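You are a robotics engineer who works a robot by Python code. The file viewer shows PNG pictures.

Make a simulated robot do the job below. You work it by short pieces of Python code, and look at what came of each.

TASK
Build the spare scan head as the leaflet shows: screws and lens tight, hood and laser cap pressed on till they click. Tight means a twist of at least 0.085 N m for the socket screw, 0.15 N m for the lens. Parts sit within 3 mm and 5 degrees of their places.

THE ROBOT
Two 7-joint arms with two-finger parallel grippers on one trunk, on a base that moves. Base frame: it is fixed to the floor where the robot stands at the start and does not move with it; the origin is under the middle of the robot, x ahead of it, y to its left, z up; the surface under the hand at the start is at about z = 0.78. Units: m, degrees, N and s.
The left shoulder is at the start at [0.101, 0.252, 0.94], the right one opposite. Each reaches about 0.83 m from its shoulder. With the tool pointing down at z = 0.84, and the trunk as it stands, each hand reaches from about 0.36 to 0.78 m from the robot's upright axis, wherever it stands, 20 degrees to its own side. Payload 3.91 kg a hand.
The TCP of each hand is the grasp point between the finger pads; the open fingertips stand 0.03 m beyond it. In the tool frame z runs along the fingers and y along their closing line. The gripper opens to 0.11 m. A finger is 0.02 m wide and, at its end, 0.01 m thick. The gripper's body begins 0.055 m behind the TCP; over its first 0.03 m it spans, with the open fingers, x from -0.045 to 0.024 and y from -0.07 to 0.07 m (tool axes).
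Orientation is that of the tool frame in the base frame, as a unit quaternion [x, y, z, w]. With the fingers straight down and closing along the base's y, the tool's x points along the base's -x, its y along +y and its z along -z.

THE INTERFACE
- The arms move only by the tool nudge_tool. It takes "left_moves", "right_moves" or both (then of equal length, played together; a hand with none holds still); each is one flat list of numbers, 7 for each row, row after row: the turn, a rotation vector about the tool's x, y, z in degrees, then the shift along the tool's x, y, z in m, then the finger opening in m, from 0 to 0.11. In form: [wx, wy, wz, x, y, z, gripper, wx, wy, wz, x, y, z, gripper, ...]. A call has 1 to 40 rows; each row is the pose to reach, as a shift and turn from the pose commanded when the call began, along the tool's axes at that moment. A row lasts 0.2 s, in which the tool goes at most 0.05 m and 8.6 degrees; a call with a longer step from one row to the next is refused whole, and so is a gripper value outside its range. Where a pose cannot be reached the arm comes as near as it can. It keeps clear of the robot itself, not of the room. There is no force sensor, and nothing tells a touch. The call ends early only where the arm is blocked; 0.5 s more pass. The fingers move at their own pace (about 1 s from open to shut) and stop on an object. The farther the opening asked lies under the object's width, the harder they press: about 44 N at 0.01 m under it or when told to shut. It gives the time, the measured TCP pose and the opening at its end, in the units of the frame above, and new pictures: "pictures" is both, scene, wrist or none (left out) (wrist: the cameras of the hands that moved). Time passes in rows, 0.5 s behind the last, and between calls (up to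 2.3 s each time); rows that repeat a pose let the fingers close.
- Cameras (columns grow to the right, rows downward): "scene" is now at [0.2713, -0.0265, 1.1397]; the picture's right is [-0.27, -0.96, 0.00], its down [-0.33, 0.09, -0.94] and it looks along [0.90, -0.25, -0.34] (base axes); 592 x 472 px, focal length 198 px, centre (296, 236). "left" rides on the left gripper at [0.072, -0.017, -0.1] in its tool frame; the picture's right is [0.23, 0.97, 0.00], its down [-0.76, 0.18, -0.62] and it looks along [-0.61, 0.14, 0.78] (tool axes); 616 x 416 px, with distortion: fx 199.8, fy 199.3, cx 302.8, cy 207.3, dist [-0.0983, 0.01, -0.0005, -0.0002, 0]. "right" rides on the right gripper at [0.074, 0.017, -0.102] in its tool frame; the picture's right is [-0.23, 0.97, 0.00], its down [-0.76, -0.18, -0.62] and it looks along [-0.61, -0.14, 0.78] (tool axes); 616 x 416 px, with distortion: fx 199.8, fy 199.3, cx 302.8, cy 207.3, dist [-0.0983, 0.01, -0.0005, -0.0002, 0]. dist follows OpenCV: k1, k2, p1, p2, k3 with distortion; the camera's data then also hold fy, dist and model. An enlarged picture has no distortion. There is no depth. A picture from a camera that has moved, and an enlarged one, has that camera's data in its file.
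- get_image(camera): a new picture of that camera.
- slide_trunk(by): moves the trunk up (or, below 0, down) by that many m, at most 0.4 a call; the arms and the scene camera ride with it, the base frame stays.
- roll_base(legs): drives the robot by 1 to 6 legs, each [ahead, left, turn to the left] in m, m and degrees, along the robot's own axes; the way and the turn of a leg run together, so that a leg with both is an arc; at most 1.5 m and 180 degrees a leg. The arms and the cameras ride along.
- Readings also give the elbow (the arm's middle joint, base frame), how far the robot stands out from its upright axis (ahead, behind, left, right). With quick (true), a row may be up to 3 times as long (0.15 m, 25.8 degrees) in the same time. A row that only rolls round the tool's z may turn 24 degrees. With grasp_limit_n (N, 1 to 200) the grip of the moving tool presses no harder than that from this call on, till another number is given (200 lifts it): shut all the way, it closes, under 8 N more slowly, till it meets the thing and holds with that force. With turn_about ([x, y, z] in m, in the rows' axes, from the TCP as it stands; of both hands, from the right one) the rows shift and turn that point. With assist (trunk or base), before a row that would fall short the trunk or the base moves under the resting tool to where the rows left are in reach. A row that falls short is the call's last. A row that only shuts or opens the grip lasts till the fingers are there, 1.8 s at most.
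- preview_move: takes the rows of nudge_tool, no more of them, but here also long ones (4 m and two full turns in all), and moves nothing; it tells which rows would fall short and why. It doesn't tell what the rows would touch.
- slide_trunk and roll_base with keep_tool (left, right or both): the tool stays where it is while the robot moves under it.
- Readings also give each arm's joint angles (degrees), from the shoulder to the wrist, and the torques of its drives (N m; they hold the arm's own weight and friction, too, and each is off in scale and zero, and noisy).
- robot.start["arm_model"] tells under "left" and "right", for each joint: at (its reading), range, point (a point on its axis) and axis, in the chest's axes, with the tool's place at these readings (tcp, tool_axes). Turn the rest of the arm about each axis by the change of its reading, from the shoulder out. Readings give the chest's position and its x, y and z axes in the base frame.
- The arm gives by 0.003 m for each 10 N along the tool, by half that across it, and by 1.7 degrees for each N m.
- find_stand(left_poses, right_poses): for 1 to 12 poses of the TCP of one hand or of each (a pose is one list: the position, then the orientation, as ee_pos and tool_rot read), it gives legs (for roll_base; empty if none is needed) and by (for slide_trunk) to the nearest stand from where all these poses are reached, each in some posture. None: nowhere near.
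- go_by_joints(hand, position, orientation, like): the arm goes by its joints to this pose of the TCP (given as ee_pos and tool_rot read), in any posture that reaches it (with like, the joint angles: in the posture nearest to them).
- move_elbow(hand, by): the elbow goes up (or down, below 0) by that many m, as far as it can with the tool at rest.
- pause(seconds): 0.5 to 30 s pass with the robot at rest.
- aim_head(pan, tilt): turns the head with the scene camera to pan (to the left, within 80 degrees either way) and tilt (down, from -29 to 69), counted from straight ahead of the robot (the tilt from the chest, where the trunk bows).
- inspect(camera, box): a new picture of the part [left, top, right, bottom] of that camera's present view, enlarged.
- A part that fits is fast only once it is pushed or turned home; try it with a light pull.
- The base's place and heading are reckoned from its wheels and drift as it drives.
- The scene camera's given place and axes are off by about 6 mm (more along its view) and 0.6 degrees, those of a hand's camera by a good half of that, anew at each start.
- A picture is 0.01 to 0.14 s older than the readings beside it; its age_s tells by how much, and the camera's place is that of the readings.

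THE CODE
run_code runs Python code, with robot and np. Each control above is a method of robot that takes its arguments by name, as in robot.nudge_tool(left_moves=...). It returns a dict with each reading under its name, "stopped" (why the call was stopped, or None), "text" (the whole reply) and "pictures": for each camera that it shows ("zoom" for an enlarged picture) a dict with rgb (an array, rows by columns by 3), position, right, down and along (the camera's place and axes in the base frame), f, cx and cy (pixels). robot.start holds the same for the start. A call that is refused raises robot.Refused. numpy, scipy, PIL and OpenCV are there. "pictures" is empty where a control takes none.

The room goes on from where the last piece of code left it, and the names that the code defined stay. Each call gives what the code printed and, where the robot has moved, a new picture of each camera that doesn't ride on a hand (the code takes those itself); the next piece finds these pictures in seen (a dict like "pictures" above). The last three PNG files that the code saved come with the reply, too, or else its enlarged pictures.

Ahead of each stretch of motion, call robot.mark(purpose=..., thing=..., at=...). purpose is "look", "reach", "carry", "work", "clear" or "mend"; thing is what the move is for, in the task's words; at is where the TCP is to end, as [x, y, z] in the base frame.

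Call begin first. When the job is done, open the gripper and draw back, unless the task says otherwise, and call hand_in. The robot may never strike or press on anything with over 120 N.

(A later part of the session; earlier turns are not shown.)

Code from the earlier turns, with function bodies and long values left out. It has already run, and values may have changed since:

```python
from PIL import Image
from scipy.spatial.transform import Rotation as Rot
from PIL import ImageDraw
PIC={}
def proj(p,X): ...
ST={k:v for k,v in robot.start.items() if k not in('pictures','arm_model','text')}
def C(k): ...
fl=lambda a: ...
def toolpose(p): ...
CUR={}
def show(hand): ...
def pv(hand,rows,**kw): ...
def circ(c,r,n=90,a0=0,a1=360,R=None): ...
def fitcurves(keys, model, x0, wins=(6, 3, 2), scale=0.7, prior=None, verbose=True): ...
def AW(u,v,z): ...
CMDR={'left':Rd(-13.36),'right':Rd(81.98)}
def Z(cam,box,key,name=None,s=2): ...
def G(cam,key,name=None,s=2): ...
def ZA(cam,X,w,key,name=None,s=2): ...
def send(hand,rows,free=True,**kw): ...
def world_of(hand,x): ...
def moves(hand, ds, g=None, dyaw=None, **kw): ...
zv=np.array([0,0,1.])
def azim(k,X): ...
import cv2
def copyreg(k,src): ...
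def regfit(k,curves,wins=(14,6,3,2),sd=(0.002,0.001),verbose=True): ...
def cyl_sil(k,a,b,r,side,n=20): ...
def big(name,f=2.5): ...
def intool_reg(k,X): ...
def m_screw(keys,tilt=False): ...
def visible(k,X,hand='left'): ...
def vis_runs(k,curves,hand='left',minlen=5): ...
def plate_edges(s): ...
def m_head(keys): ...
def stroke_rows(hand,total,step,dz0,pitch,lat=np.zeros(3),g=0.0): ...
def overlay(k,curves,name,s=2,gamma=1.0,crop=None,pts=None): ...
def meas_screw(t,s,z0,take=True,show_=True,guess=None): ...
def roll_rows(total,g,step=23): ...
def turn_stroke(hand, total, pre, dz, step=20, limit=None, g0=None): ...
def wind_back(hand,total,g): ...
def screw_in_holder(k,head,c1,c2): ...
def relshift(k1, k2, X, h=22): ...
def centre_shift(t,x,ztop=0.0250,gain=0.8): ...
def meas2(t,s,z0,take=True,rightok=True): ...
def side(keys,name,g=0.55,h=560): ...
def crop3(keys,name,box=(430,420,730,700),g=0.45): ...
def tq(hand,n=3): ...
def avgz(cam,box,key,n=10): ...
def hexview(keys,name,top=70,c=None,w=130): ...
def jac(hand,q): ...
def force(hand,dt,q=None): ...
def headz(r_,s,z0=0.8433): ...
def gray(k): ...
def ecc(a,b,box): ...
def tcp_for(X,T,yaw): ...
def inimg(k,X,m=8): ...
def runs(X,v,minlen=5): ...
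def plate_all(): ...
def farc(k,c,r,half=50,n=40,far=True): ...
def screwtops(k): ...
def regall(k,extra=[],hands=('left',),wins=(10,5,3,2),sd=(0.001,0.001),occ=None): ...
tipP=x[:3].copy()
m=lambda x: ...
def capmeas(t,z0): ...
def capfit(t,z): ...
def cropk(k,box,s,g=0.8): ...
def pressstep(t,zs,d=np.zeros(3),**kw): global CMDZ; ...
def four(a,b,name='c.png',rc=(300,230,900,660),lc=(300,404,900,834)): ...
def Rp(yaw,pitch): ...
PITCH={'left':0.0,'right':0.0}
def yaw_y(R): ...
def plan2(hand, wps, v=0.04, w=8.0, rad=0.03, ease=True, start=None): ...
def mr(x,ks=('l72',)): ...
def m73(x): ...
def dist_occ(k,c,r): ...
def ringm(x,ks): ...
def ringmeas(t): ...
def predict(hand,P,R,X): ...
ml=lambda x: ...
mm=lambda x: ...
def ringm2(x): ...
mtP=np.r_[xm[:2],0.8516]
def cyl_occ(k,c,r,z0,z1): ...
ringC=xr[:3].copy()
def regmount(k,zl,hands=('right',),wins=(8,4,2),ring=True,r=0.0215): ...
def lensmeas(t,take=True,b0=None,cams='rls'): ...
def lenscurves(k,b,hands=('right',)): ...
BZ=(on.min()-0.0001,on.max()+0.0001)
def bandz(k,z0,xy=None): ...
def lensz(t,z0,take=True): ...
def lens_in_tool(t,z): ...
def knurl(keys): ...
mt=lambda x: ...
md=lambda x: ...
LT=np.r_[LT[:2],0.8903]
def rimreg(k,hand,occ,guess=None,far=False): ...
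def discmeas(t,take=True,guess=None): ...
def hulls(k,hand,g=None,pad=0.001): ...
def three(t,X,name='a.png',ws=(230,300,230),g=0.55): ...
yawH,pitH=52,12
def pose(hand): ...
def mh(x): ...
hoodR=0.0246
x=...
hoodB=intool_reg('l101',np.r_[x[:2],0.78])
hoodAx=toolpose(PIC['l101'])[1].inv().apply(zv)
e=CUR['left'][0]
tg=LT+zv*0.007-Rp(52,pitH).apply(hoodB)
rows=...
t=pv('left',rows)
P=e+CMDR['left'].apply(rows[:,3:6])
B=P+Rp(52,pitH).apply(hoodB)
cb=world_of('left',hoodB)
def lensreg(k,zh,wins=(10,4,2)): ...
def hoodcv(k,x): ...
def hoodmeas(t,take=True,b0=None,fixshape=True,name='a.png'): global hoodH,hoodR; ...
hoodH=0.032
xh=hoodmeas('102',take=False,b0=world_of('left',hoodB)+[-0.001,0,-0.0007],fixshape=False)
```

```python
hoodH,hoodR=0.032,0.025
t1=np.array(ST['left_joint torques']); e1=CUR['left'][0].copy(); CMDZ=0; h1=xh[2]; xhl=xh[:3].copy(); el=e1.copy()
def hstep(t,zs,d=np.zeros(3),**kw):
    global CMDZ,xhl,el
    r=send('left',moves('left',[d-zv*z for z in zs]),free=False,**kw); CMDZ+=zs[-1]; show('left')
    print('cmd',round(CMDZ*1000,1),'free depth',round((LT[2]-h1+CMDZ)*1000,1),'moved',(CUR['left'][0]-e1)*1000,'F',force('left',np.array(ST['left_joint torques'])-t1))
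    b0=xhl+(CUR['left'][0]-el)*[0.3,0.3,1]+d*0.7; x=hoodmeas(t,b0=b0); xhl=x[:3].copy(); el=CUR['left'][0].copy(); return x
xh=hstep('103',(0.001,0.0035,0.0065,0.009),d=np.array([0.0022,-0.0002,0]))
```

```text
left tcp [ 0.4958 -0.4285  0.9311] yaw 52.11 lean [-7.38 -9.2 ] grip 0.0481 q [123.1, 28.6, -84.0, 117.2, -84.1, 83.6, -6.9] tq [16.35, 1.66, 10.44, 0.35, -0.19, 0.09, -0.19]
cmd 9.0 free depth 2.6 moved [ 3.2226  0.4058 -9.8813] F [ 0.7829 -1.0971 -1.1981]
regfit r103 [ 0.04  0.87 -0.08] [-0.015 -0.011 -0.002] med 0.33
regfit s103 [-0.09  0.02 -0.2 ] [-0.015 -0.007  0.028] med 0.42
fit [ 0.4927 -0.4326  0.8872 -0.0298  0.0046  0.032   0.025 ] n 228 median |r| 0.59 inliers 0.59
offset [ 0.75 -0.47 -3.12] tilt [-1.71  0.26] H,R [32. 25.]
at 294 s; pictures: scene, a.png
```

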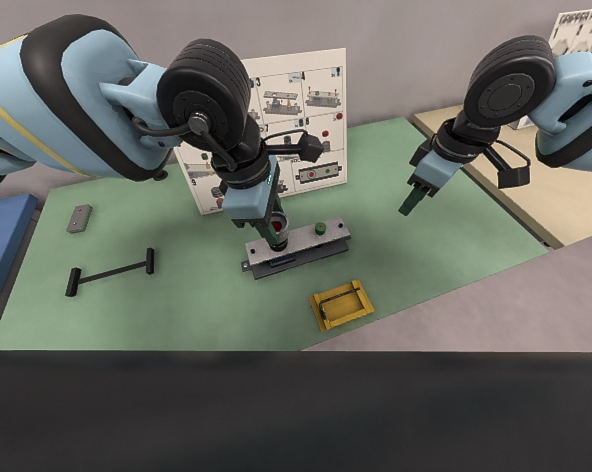

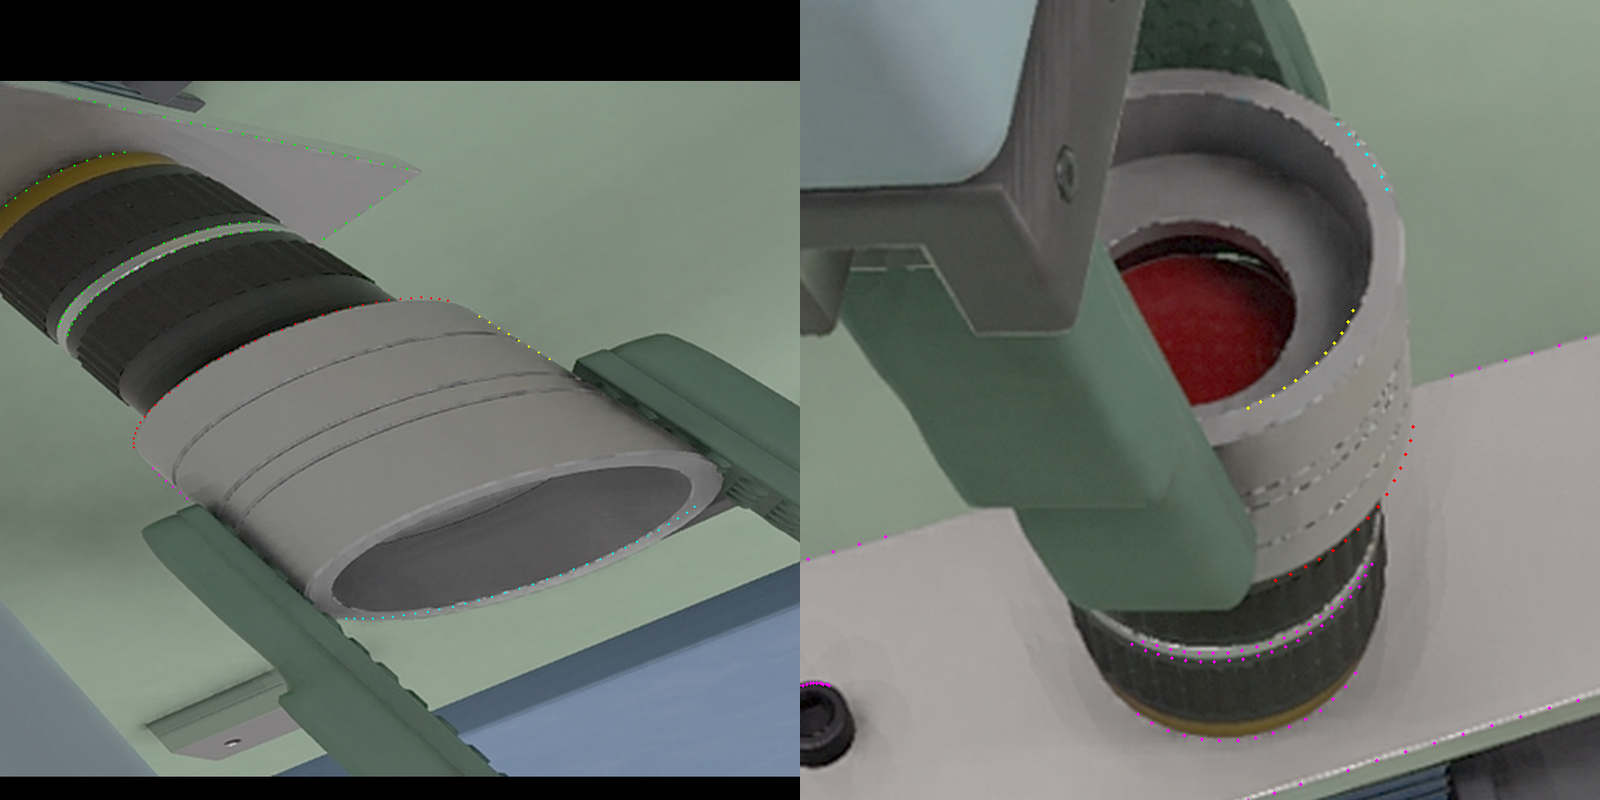

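```python
def hooddepth(t,take=True,z0=None):
    k='r'+t
    if take: ZA('right',mtP+zv*0.04,120,k)
    copyreg(k,'r102'); p=C(k); a=azim(k,LT); G_=PIC[k]['rgb'].astype(np.float32).min(2); zb=[];zh=[]
    for da in np.arange(-40,41,4):
        dirn=np.array([np.cos(np.radians(a+da)),np.sin(np.radians(a+da)),0])
        def prof(r,zs):
            uv=proj(p,np.array([np.r_[LT[:2],z]+dirn*r for z in zs])); return cv2.remap(G_,(uv[:,0]-0.5).astype(np.float32)[None],(uv[:,1]-0.5).astype(np.float32)[None],cv2.INTER_LINEAR)[0]
        zs=0.84435+np.mean(BZ)+np.arange(-0.005,0.005,0.00002); g=prof(0.0203,zs); on=zs[g>(g.max()+np.median(g))/2]; zb.append((on.min()+on.max())/2-np.mean(BZ))
        zs=np.arange(0.875,0.902,0.00002); g=prof(0.025,zs); hi=np.median(g[-300:]); i=np.argmax(g>(hi+g[:50].mean())/2*0.9); zh.append(zs[i])
    zb=np.array(zb);zh=np.array(zh); d=np.median(zb+0.0459-zh)
    print('band %.2f hood bottom %.2f depth %.2f (sd %.2f)'%(np.median(zb)*1000,np.median(zh)*1000,d*1000,np.std(zb-zh)*1000))
    overlay(k,[farc(k,np.r_[LT[:2],np.median(zh)],0.025,50,25,far=False)],'a.png',gamma=0.6,crop=(100,50,1150,720)); return d
hooddepth('102',False); hooddepth('103',False)
def hstep(t,zs,d=np.zeros(3),**kw):
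    global CMDZ
    r=send('left',moves('left',[d-zv*z for z in zs]),free=False,**kw); CMDZ+=zs[-1]; show('left')
    print('cmd',round(CMDZ*1000,1),'free depth',round((LT[2]-h1+CMDZ)*1000,1),'moved',(CUR['left'][0]-e1)*1000,'F',force('left',np.array(ST['left_joint torques'])-t1))
    return hooddepth(t)
robot.mark(purpose='work',thing='hood',at=fl(CUR['left'][0]-zv*0.005))
dp=hstep('104',(0.002,0.0045,0.0065),d=np.array([-0.0005,0,0]))
```

```text
band 844.33 hood bottom 896.34 depth -6.11 (sd 0.50)
band 844.52 hood bottom 888.18 depth 2.18 (sd 0.21)
left tcp [ 0.4959 -0.429   0.9261] yaw 52.09 lean [-7.28 -9.3 ] grip 0.0481 q [122.6, 28.6, -84.4, 117.5, -84.9, 83.2, -6.7] tq [15.23, 1.35, 9.51, 0.99, 0.03, 0.11, -0.16]
cmd 15.5 free depth 9.1 moved [  3.3189  -0.149  -14.8061] F [-0.6043 -0.5614 -3.7857]
band 844.37 hood bottom 882.92 depth 7.35 (sd 0.21)
at 295 s; pictures: scene, a.png
```

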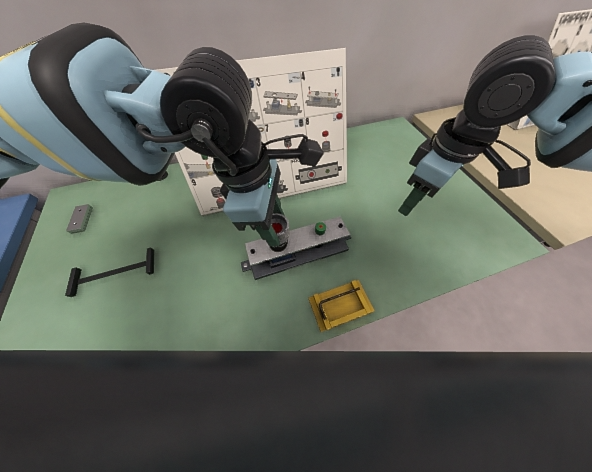

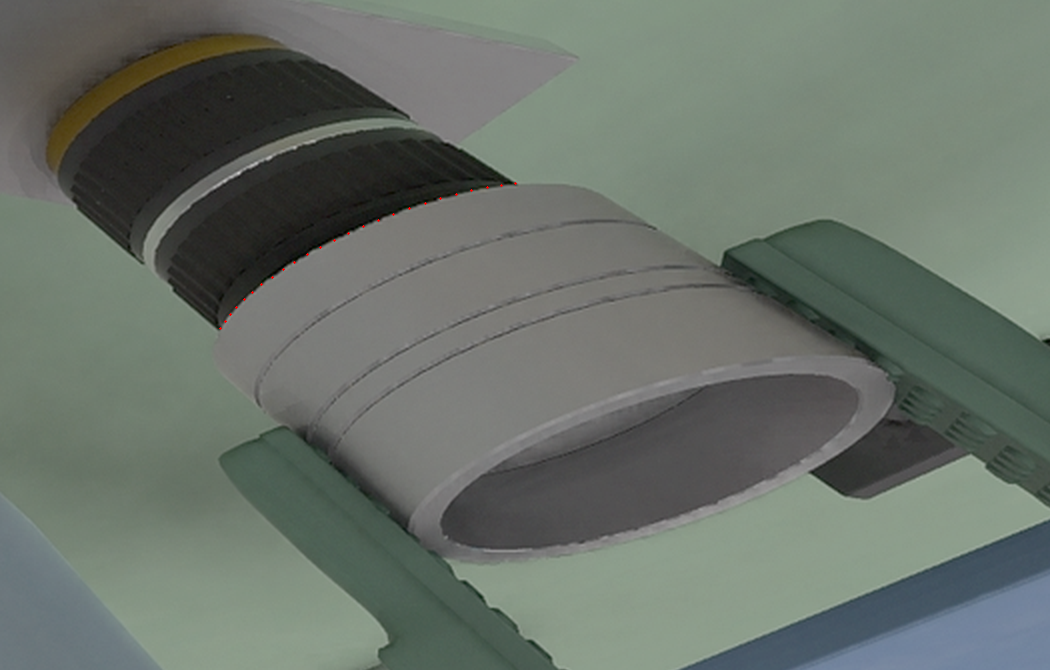

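```python
dp=hstep('105',(0.002,0.0045,0.007))
```

```text
left tcp [ 0.4954 -0.4289  0.9266] yaw 52.10 lean [-7.25 -9.45] grip 0.0481 q [122.5, 28.7, -84.3, 117.5, -85.0, 83.1, -6.8] tq [10.08, 2.08, 4.22, 1.1, -0.14, 0.66, -0.29]
cmd 22.5 free depth 16.1 moved [  2.8368  -0.0004 -14.3057] F [  0.3985  -0.4493 -19.0268]
band 844.34 hood bottom 882.70 depth 7.51 (sd 0.31)
at 296 s; pictures: scene, a.png
```

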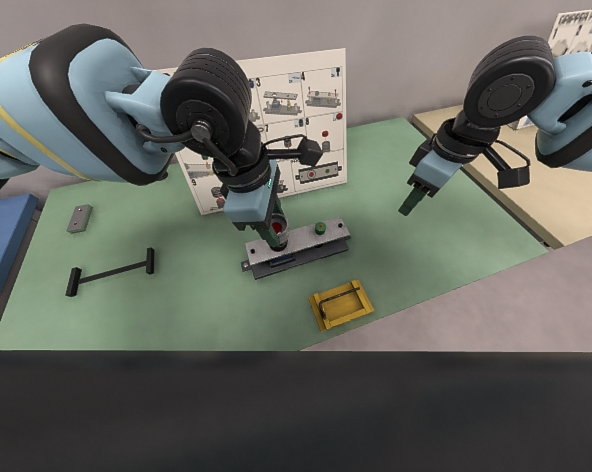

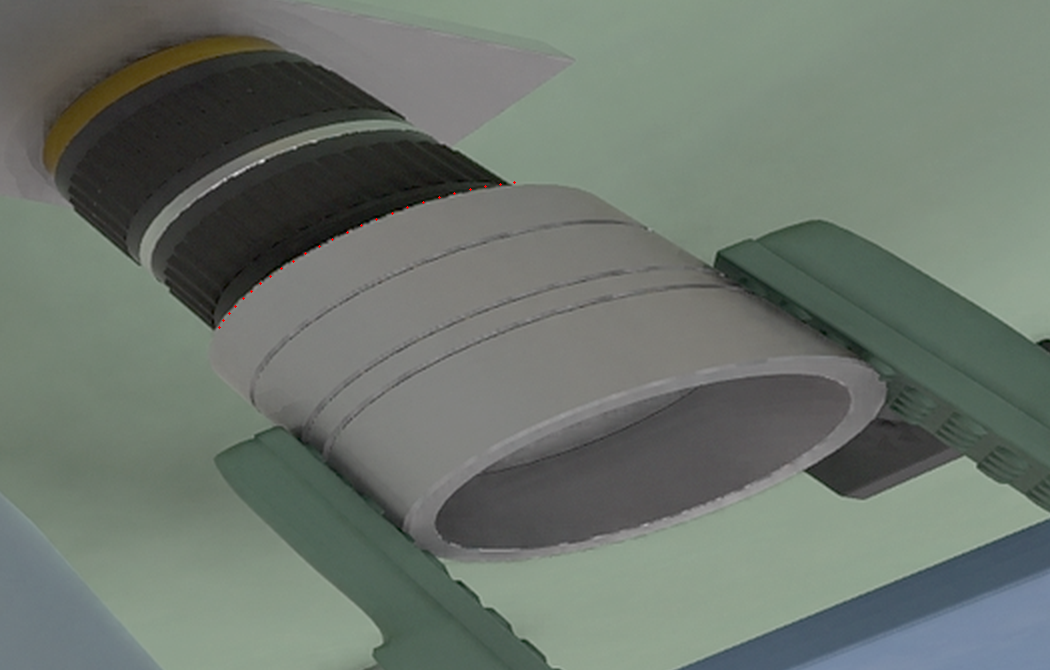

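```python
dp=hstep('106',(0.0025,0.005))
Z('left',[195,85,415,235],'l106'); im=Image.new('RGB',(1000,500))
for i,k in enumerate(('l103','l106')): im.paste(overlay(k,[],None,gamma=0.7,crop=(340,334,840,834)),(500*i,0))
im.save('b.png')
```

```text
left tcp [ 0.4953 -0.4289  0.9266] yaw 52.10 lean [-7.25 -9.48] grip 0.0481 q [123.8, 28.7, -85.1, 117.4, -84.3, 82.4, -6.8] tq [6.2, 1.31, -0.16, 1.56, -0.31, 0.69, -0.29]
cmd 27.5 free depth 21.1 moved [  2.7379  -0.0152 -14.334 ] F [ -0.2918  -2.4226 -31.7869]
band 843.60 hood bottom 882.00 depth 7.43 (sd 0.24)
at 297 s; pictures: scene, a.png, b.png
```

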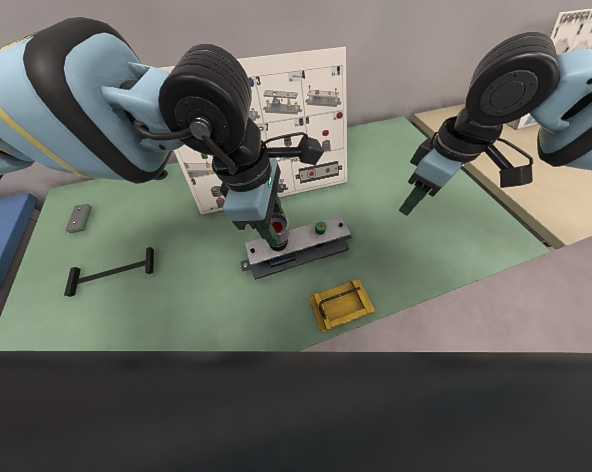

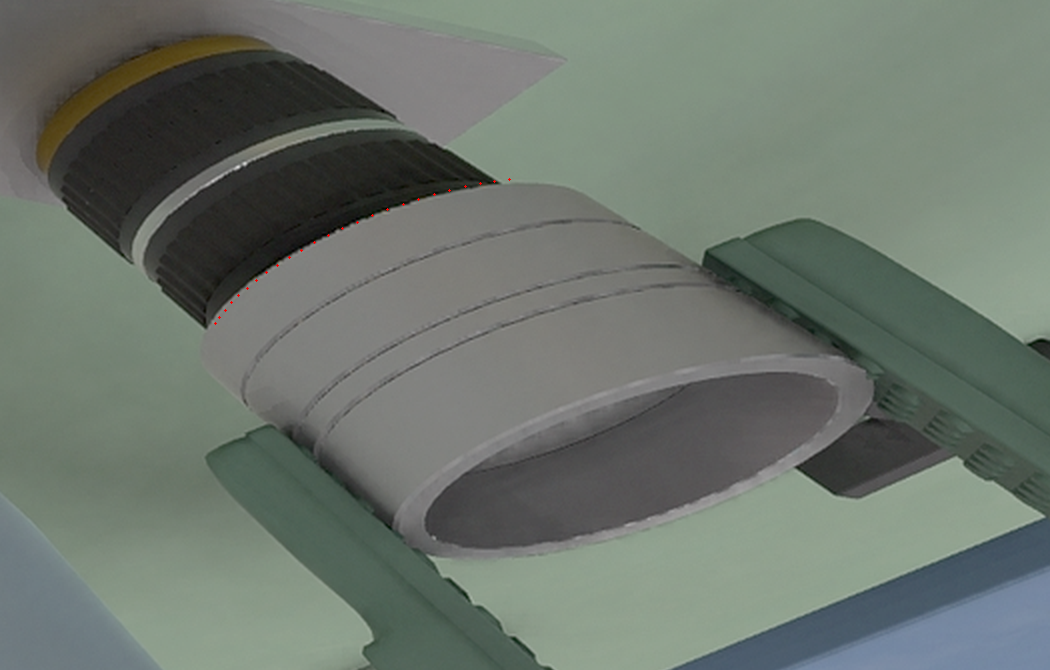

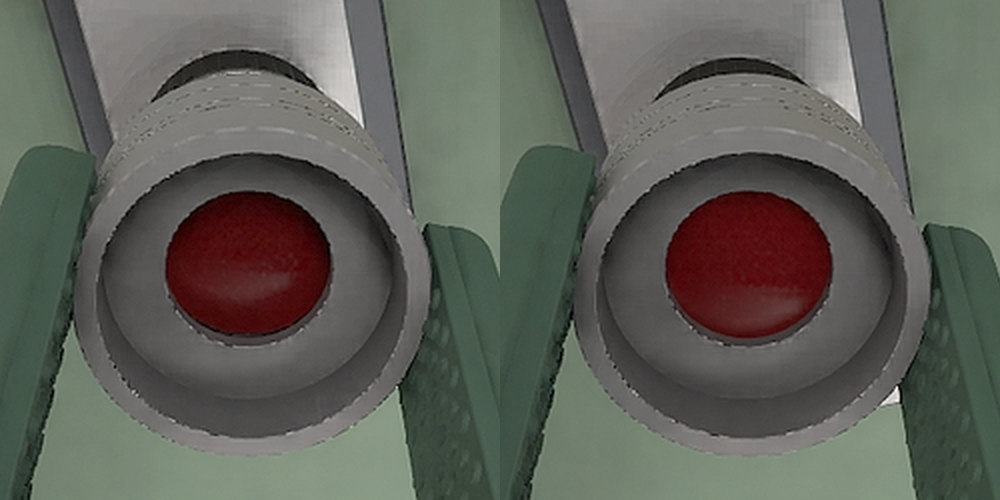

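```python
k='r102'; copyreg(k,'r102'); p=C(k); G_=PIC[k]['rgb'].astype(np.float32).mean(2)
b=LT+np.array([-0.0022,0.00018,0.00636]); a=azim(k,b); zs=np.arange(-0.003,0.035,0.00005); P=[]
for da in np.arange(-20,21,2):
    dirn=np.array([np.cos(np.radians(a+da)),np.sin(np.radians(a+da)),0]); uv=proj(p,np.array([b+dirn*0.025+zv*z for z in zs]))
    P.append(cv2.remap(G_,(uv[:,0]-0.5).astype(np.float32)[None],(uv[:,1]-0.5).astype(np.float32)[None],cv2.INTER_LINEAR)[0])
P=np.mean(P,0); from scipy.signal import find_peaks
print('grooves',zs[find_peaks(-P,prominence=4)[0]]*1000,'bright',zs[find_peaks(P,prominence=4)[0]]*1000)
k='l95'; p=C(k); G_=PIC[k]['rgb'].astype(np.float32).mean(2); a=azim(k,LT)
overlay(k,[farc(k,np.r_[LT[:2],0.84435+h],0.0203,40,15,far=False) for h in (0.0,0.0202,0.030,0.035,0.040,0.045)],'a.png',gamma=0.5,crop=(300,60,1120,600))
im=Image.new('RGB',(1700,1300)); im.paste(cropk('s48a',(870,535,985,690),8),(0,0)); im.paste(cropk('s48b',(60,695,175,850),8),(850,0)); im.save('b.png')
```

```text
grooves [ 8.15 16.8  20.1  33.7 ] bright [ 0.5   8.55 17.2  31.7 ]
at 297 s; pictures: a.png, b.png
```

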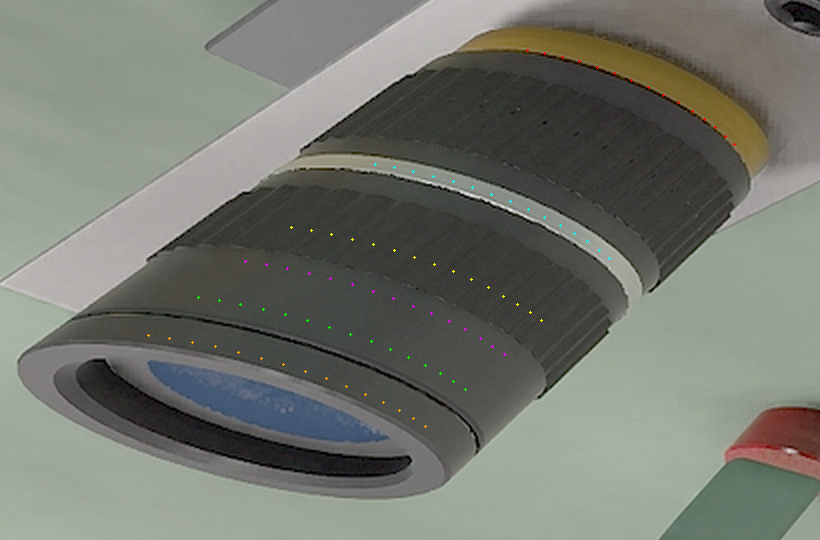

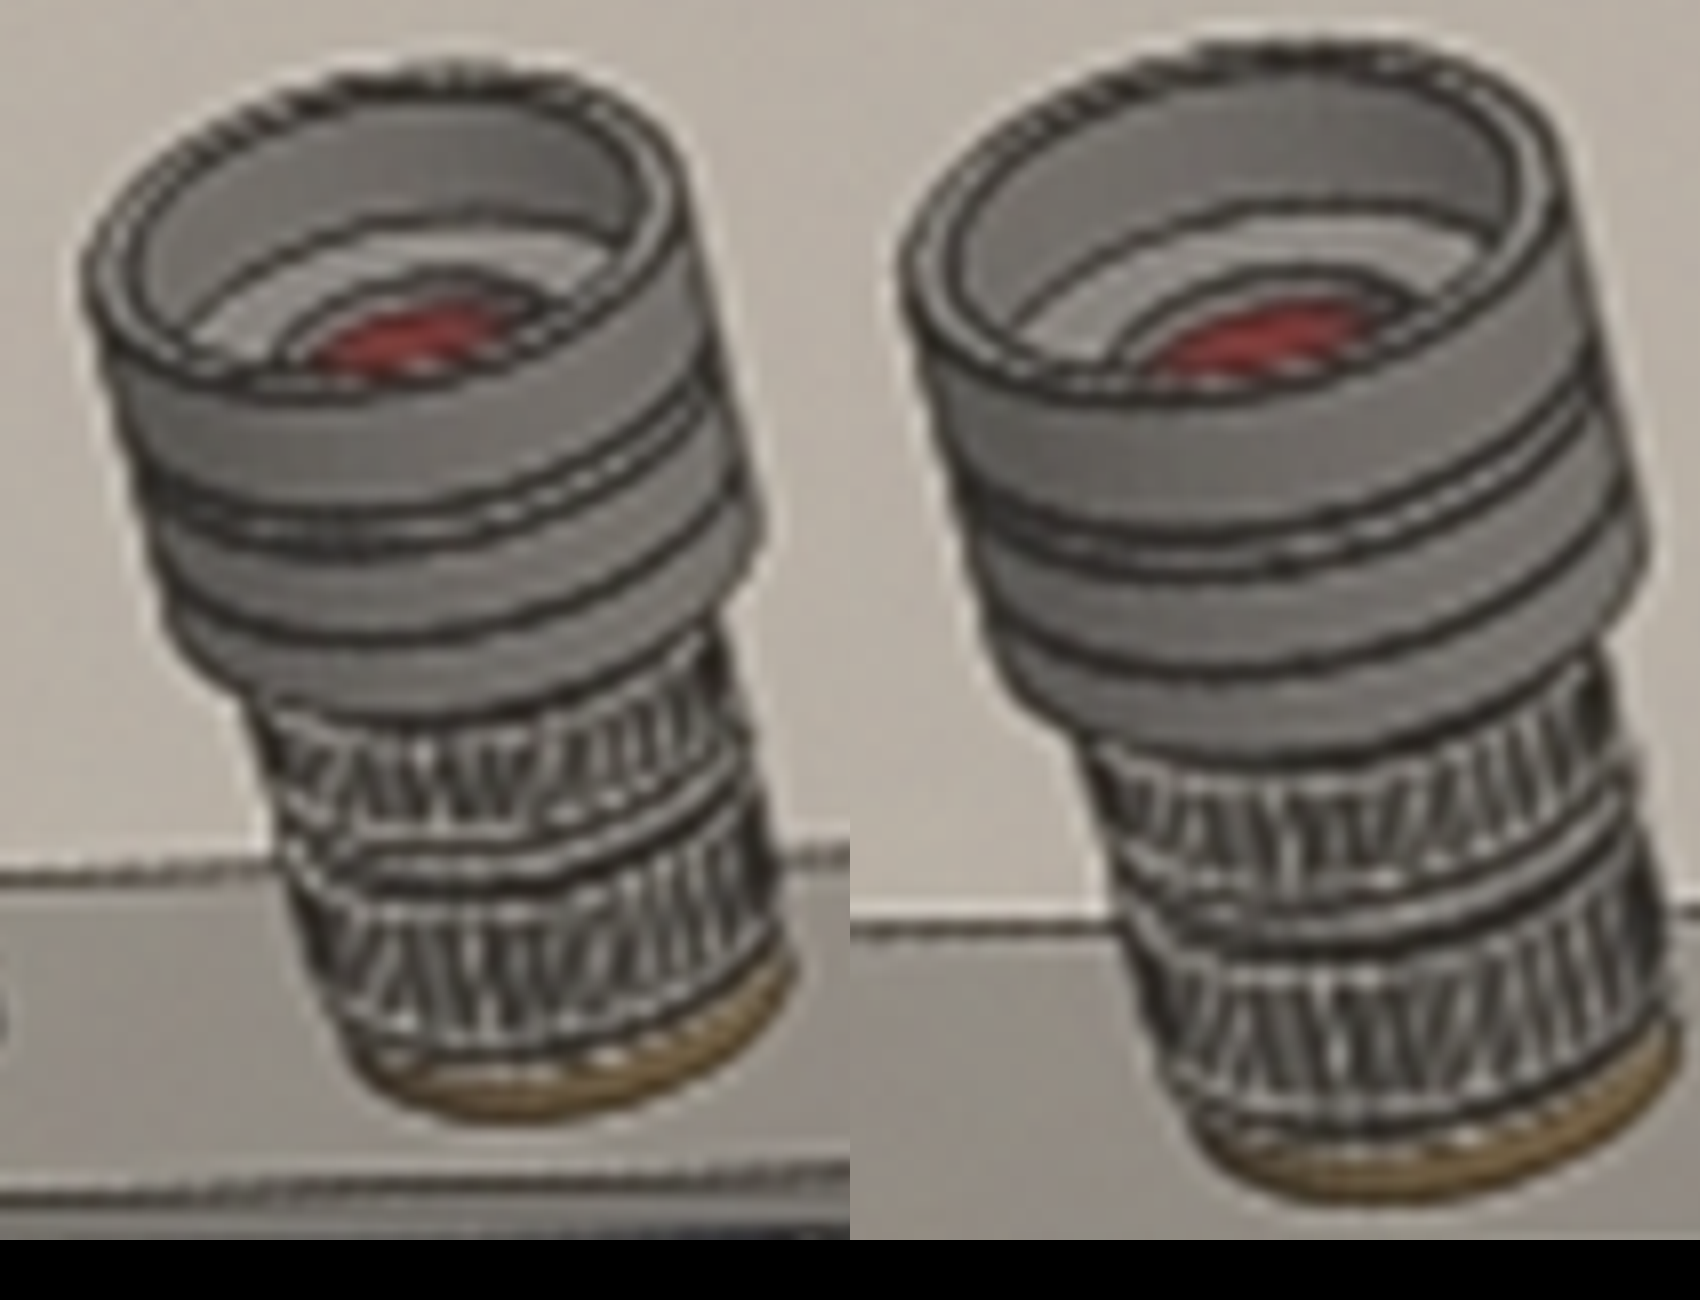

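```python
dp=hstep('107',(0.0025,0.005))
Z('left',[195,85,415,235],'l107'); im=Image.new('RGB',(1000,500))
for i,k in enumerate(('l106','l107')): im.paste(overlay(k,[],None,gamma=0.7,crop=(340,334,840,834)),(500*i,0))
im.save('b.png')
```

```text
left tcp [ 0.495  -0.4287  0.9261] yaw 52.07 lean [-7.34 -9.67] grip 0.0481 q [123.6, 28.8, -85.1, 117.4, -84.4, 82.3, -6.9] tq [3.29, 0.73, -3.06, 1.8, -0.6, 0.75, -0.31]
cmd 32.5 free depth 26.1 moved [  2.4628   0.1826 -14.8688] F [ -0.7363  -4.2442 -40.8366]
band 843.62 hood bottom 882.06 depth 7.44 (sd 0.18)
at 297 s; pictures: scene, a.png, b.png
```

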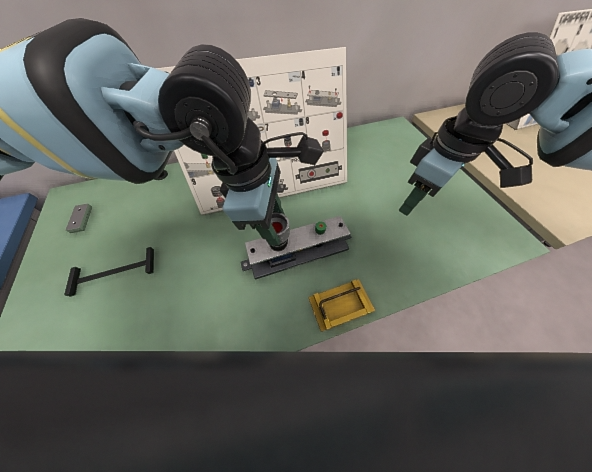

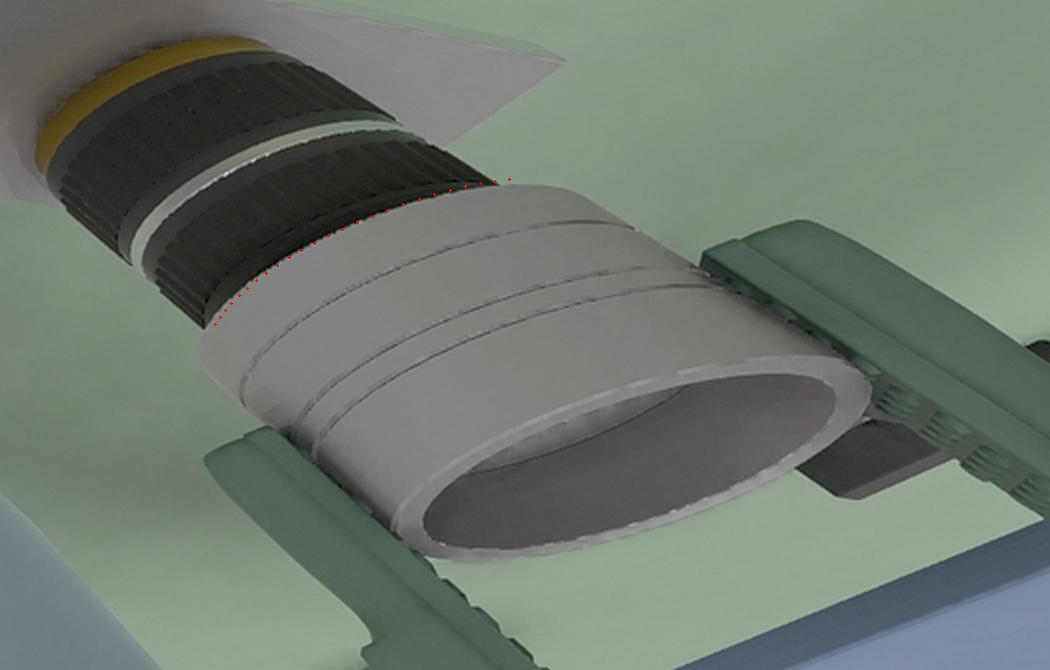

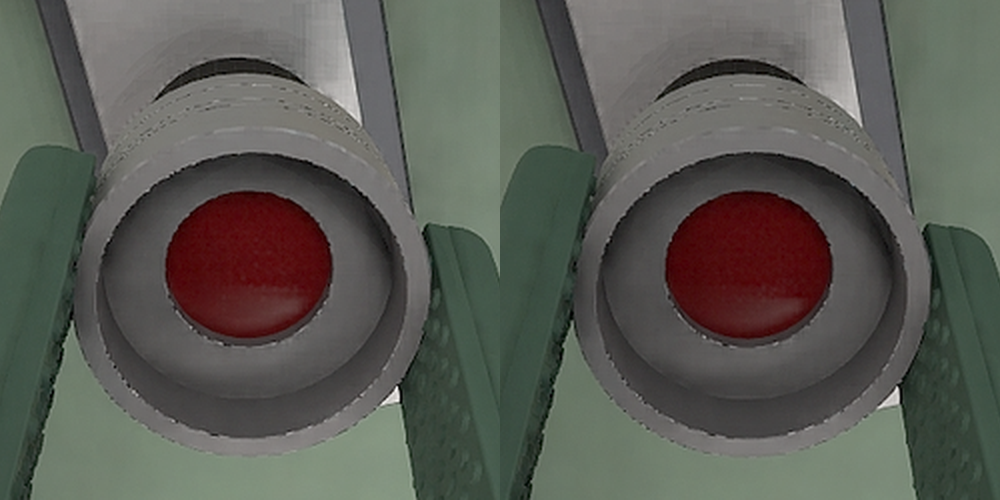

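```python
r=send('left',moves('left',[zv*z for z in (0.004,0.010,0.015,0.0178,0.0178)],g=[0,0,0,0,0.053]),free=False); show('left'); CMDZ-=0.0178
d0=hooddepth('108'); Z('left',[195,85,415,235],'l108'); e2=CUR['left'][0].copy(); t2=np.array(ST['left_joint torques'])
r=send('left',moves('left',[zv*z for z in (0.0,0.0,0.0,0.002,0.004,0.006)],g=[0]*6),free=False,grasp_limit_n=2); show('left'); print('F',force('left',np.array(ST['left_joint torques'])-t2),'moved',(CUR['left'][0]-e2)*1000); CMDZ-=0.006
d1=hooddepth('109'); Z('left',[195,85,415,235],'l109')
im=Image.new('RGB',(1600,1000))
for i,t in enumerate(('108','109')):
    im.paste(overlay('r'+t,[],None,gamma=0.6,crop=(230,120,1030,620)),(800*i,0)); im.paste(overlay('l'+t,[],None,gamma=0.7,crop=(200,334,1000,834)),(800*i,500))
im.save('b.png')
```

```text
left tcp [ 0.4955 -0.4284  0.9246] yaw 52.14 lean [-7.43 -9.58] grip 0.0532 q [123.6, 28.8, -84.9, 117.7, -84.4, 82.4, -6.6] tq [17.08, 1.1, 10.49, 0.55, 0.22, 0.05, -0.18]
band 843.91 hood bottom 882.32 depth 7.51 (sd 0.31)
left tcp [ 0.4947 -0.4283  0.9307] yaw 52.06 lean [-7.45 -9.42] grip 0.0489 q [124.0, 28.7, -84.5, 117.5, -83.7, 82.9, -6.7] tq [18.21, 1.67, 12.58, 0.68, 0.24, -0.26, -0.17]
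F [-0.1937  0.1467  5.1252] moved [-0.7546  0.1339  6.0874]
band 844.52 hood bottom 882.90 depth 7.49 (sd 0.25)
at 301 s; pictures: scene, a.png, b.png
```

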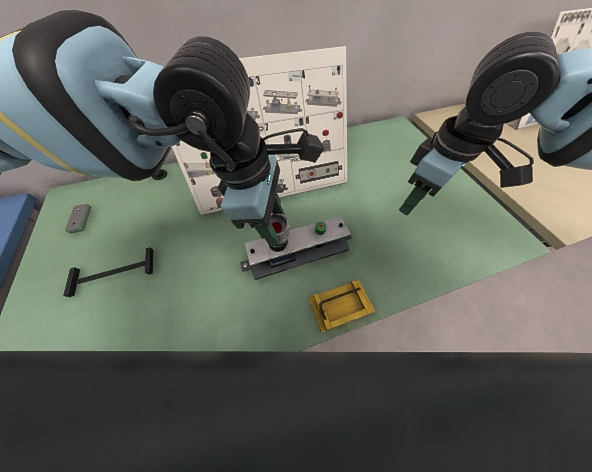

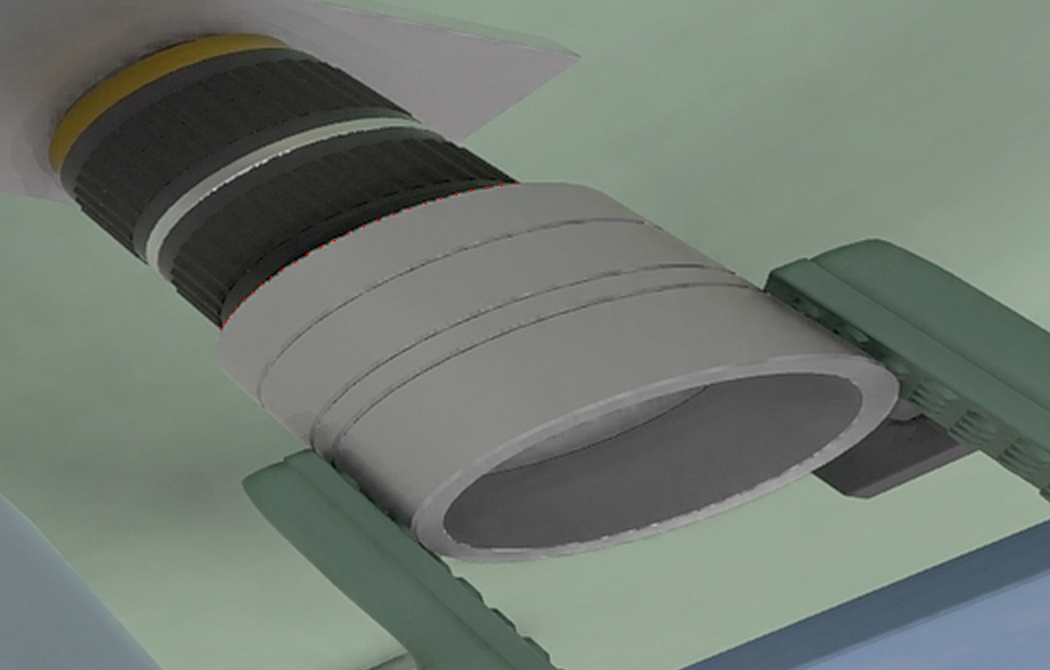

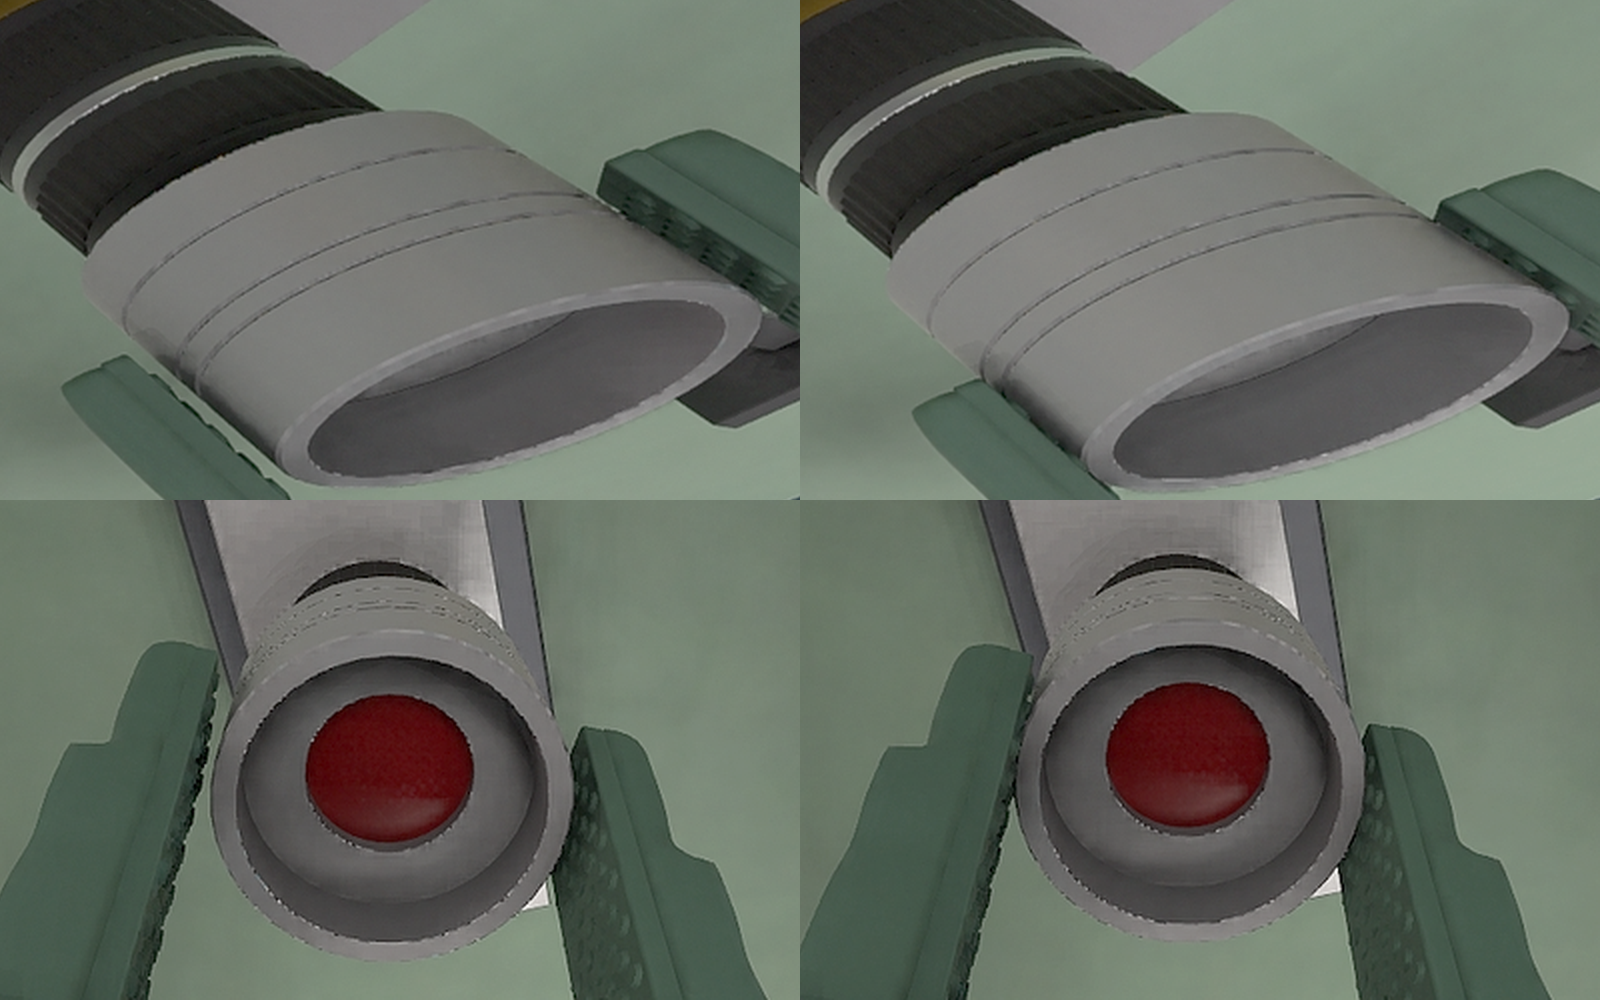

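```python
def profile(k,c,r,zs,das=np.arange(-15,16,1.5),ch='mean'):
    p=C(k); G_=PIC[k]['rgb'].astype(np.float32).mean(2); a=azim(k,c); P=[]
    for da in das:
        dirn=np.array([np.cos(np.radians(a+da)),np.sin(np.radians(a+da)),0]); uv=proj(p,np.array([np.r_[c[:2],z]+dirn*r for z in zs]))
        P.append(cv2.remap(G_,(uv[:,0]-0.5).astype(np.float32)[None],(uv[:,1]-0.5).astype(np.float32)[None],cv2.INTER_CUBIC)[0])
    return np.mean(P,0)
def plot(ps,name,W=1600,H=330):
    im=Image.new('RGB',(W,H*len(ps)),'white'); d=ImageDraw.Draw(im)
    for i,(lab,zs,P) in enumerate(ps):
        X=(zs-zs[0])/(zs[-1]-zs[0])*W; Y=H*i+H-20-(P-P.min())/(np.ptp(P))*(H-40)
        for z in np.arange(np.ceil(zs[0]),zs[-1]):
            x_=(z-zs[0])/(zs[-1]-zs[0])*W; d.line([x_,H*i,x_,H*(i+1)],fill=(220,220,220)); d.text((x_+1,H*i+H-14),str(int(z)),fill='black')
        d.line(list(zip(X,Y)),fill='red',width=2); d.text((5,H*i+3),lab,fill='blue')
    im.save(name)
def bandmid(k):
    zs=0.84435+np.mean(BZ)+np.arange(-0.004,0.004,0.00002); g=profile(k,LT,0.0203,zs); on=zs[g>(np.percentile(g,85)+np.median(g))/2]; return (on.min()+on.max())/2
copyreg('r100','r102'); ps=[]
for k,r in (('r100',0.020),('r104',0.025),('r108',0.025)):
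    b=bandmid(k); zs=np.arange(0.012,0.040,0.00002); ps.append((k+' r=%g above band'%r,zs*1000,profile(k,LT,r,zs+b))); print(k,b)
plot(ps,'a.png')
ps=[]
for k,r in (('r49',0.007),('r65',0.0115),('r69',0.0115)):
    zs=np.arange(0.840,0.864,0.00002); ps.append((k,zs*1000,profile(k,tipP,r,zs,das=np.arange(-20,21,2))))
plot(ps,'b.png')
```

```text
r100 0.8647400000000001
r104 0.8645700000000001
r108 0.8641300000000001
at 301 s; pictures: a.png, b.png
```

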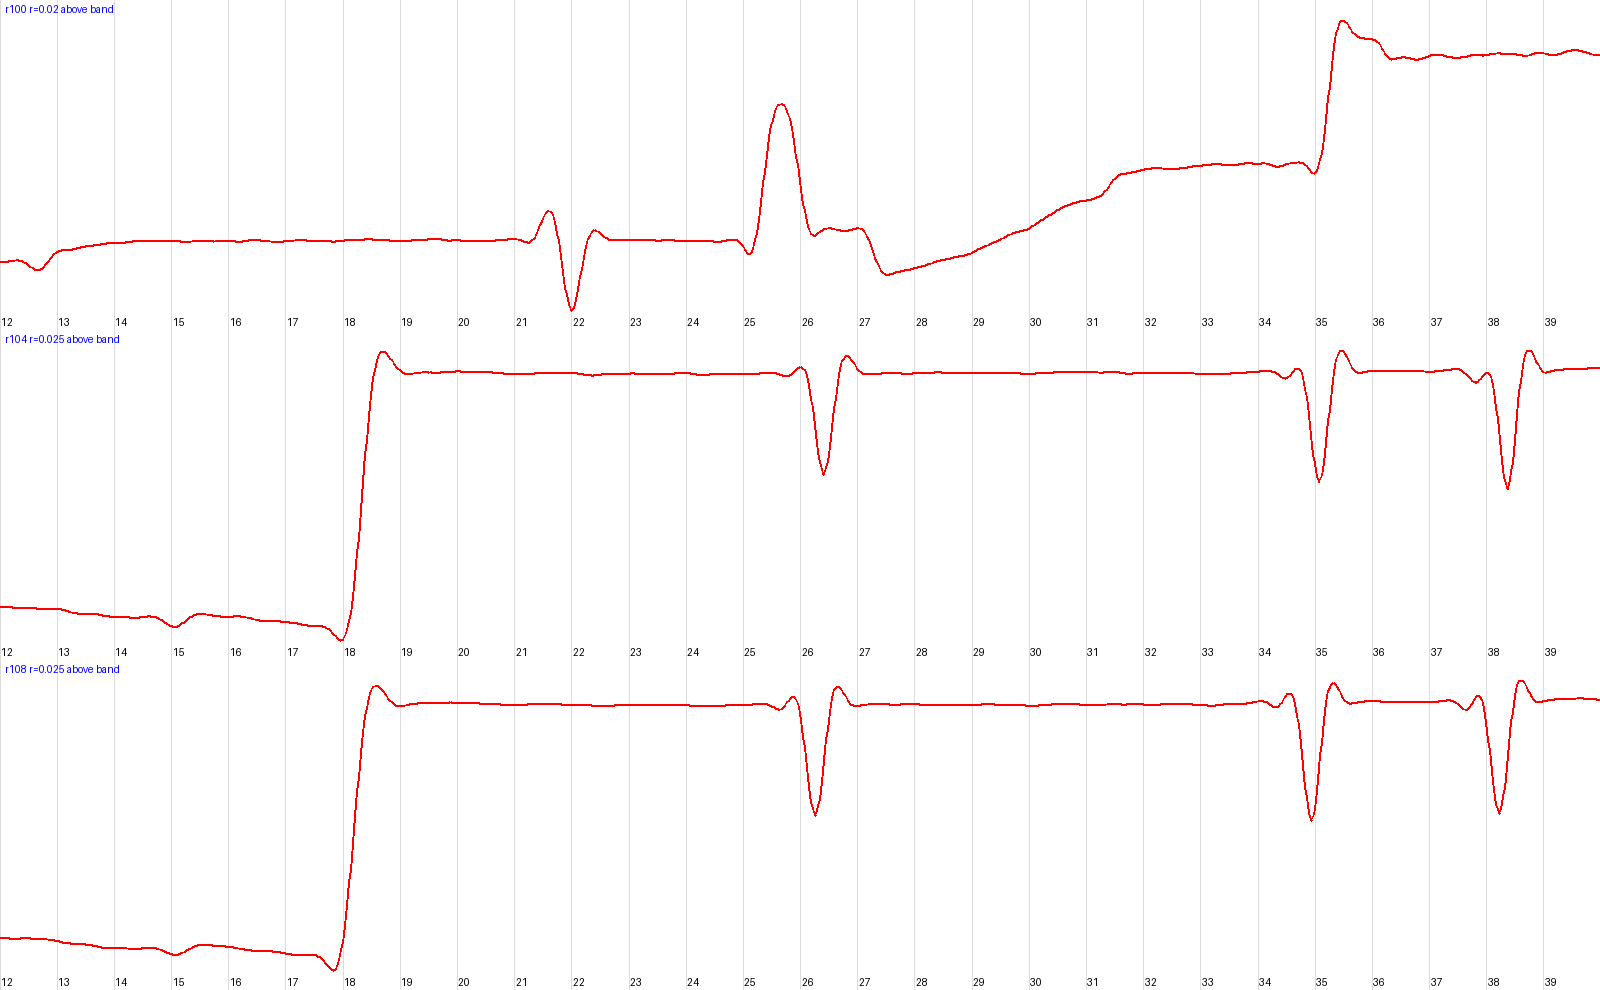

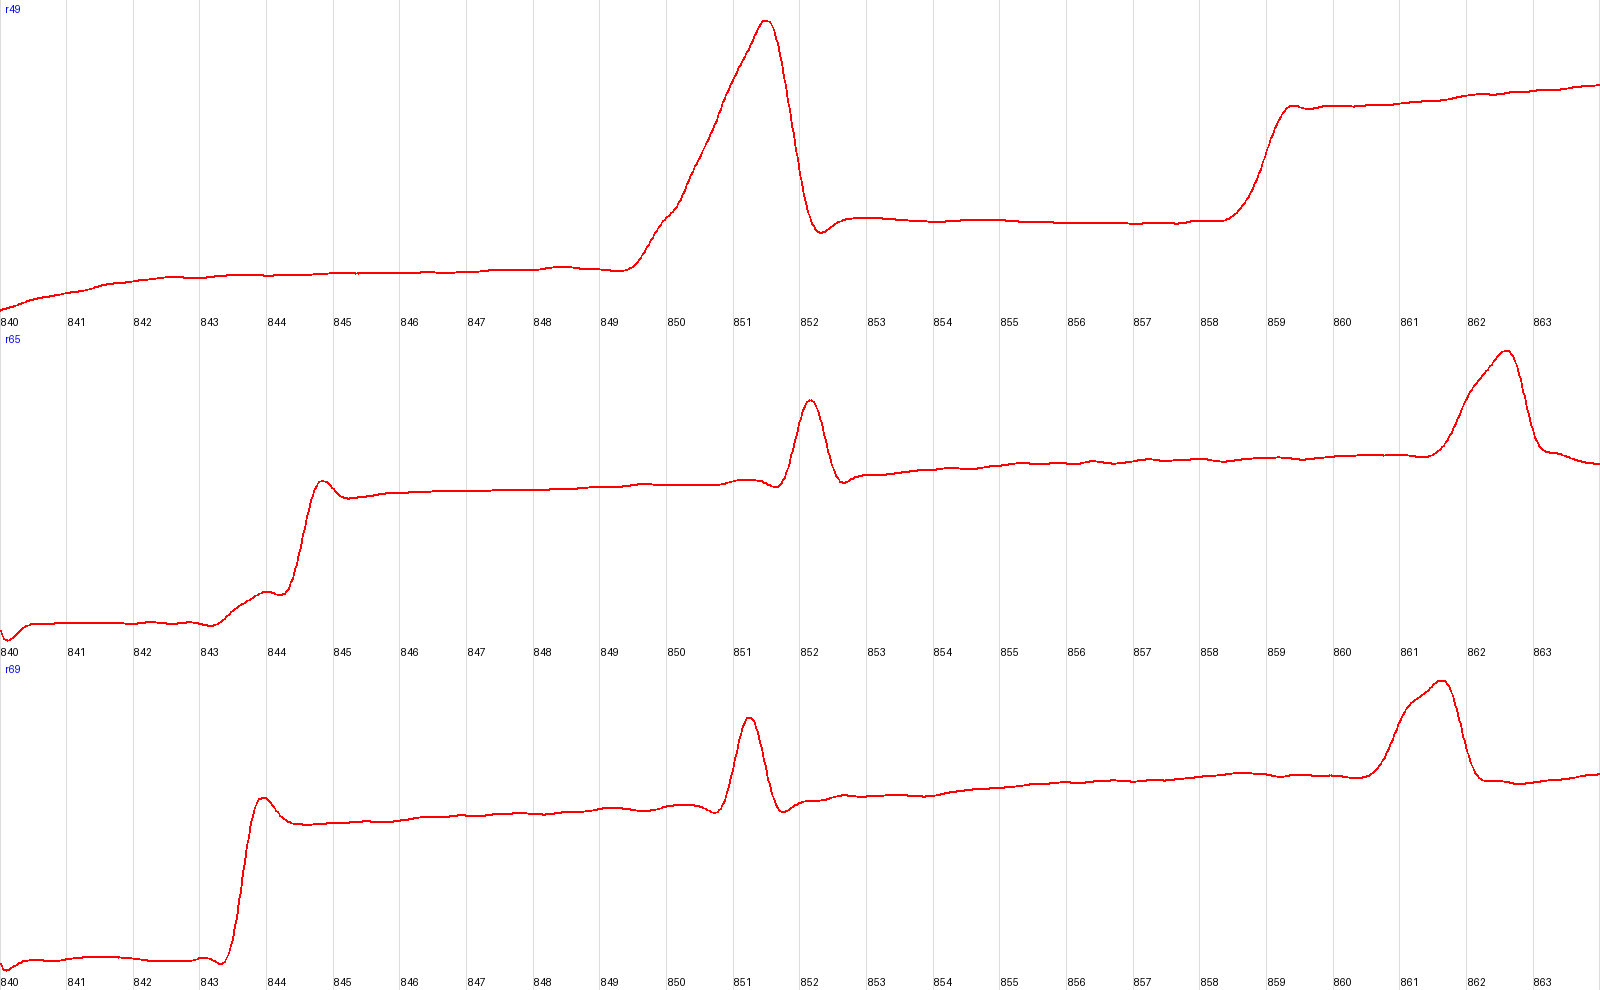

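```python
e=CUR['left'][0]; tg=np.array([0.585,-0.235,0.965])
rows=plan2('left',[(e+zv*0.035,None,None,0.07,0.02),(tg,20,0,None)],rad=0.02)
rows=np.vstack([[0,0,0,0,0,0,0.064],rows]); rows[1:,6]=np.maximum(rows[1:,6],0.064)
t=pv('left',rows); print(len(rows),t)
if 'every row' in t:
    robot.mark(purpose='clear',thing='hood',at=fl(tg))
    r=send('left',rows,grasp_limit_n=200); PITCH['left']=0; show('left')
    print(hooddepth('110'))
    ZA('scene',AW(0,0,0.85),135,'s110'); overlay('s110',[],'a.png',gamma=0.65)
    ZA('right',AW(-0.01,0,0.86),170,'r110b'); overlay('r110b',[],'b.png',gamma=0.6)
    G('scene','S110'); overlay('S110',[],'c.png',gamma=0.8)
```

```text
9 every row is in reach
left tcp [ 0.5844 -0.2353  0.965 ] yaw 19.99 lean [0.03 0.18] grip 0.0702 q [127.0, 60.7, -78.9, 131.0, -77.5, 100.2, -56.1] tq [12.66, 1.2, 9.8, -0.03, 0.24, 0.12, -0.24]
band 844.62 hood bottom 883.04 depth 7.50 (sd 0.28)
0.00749999999999218
at 303 s; pictures: scene, a.png, b.png, c.png
```

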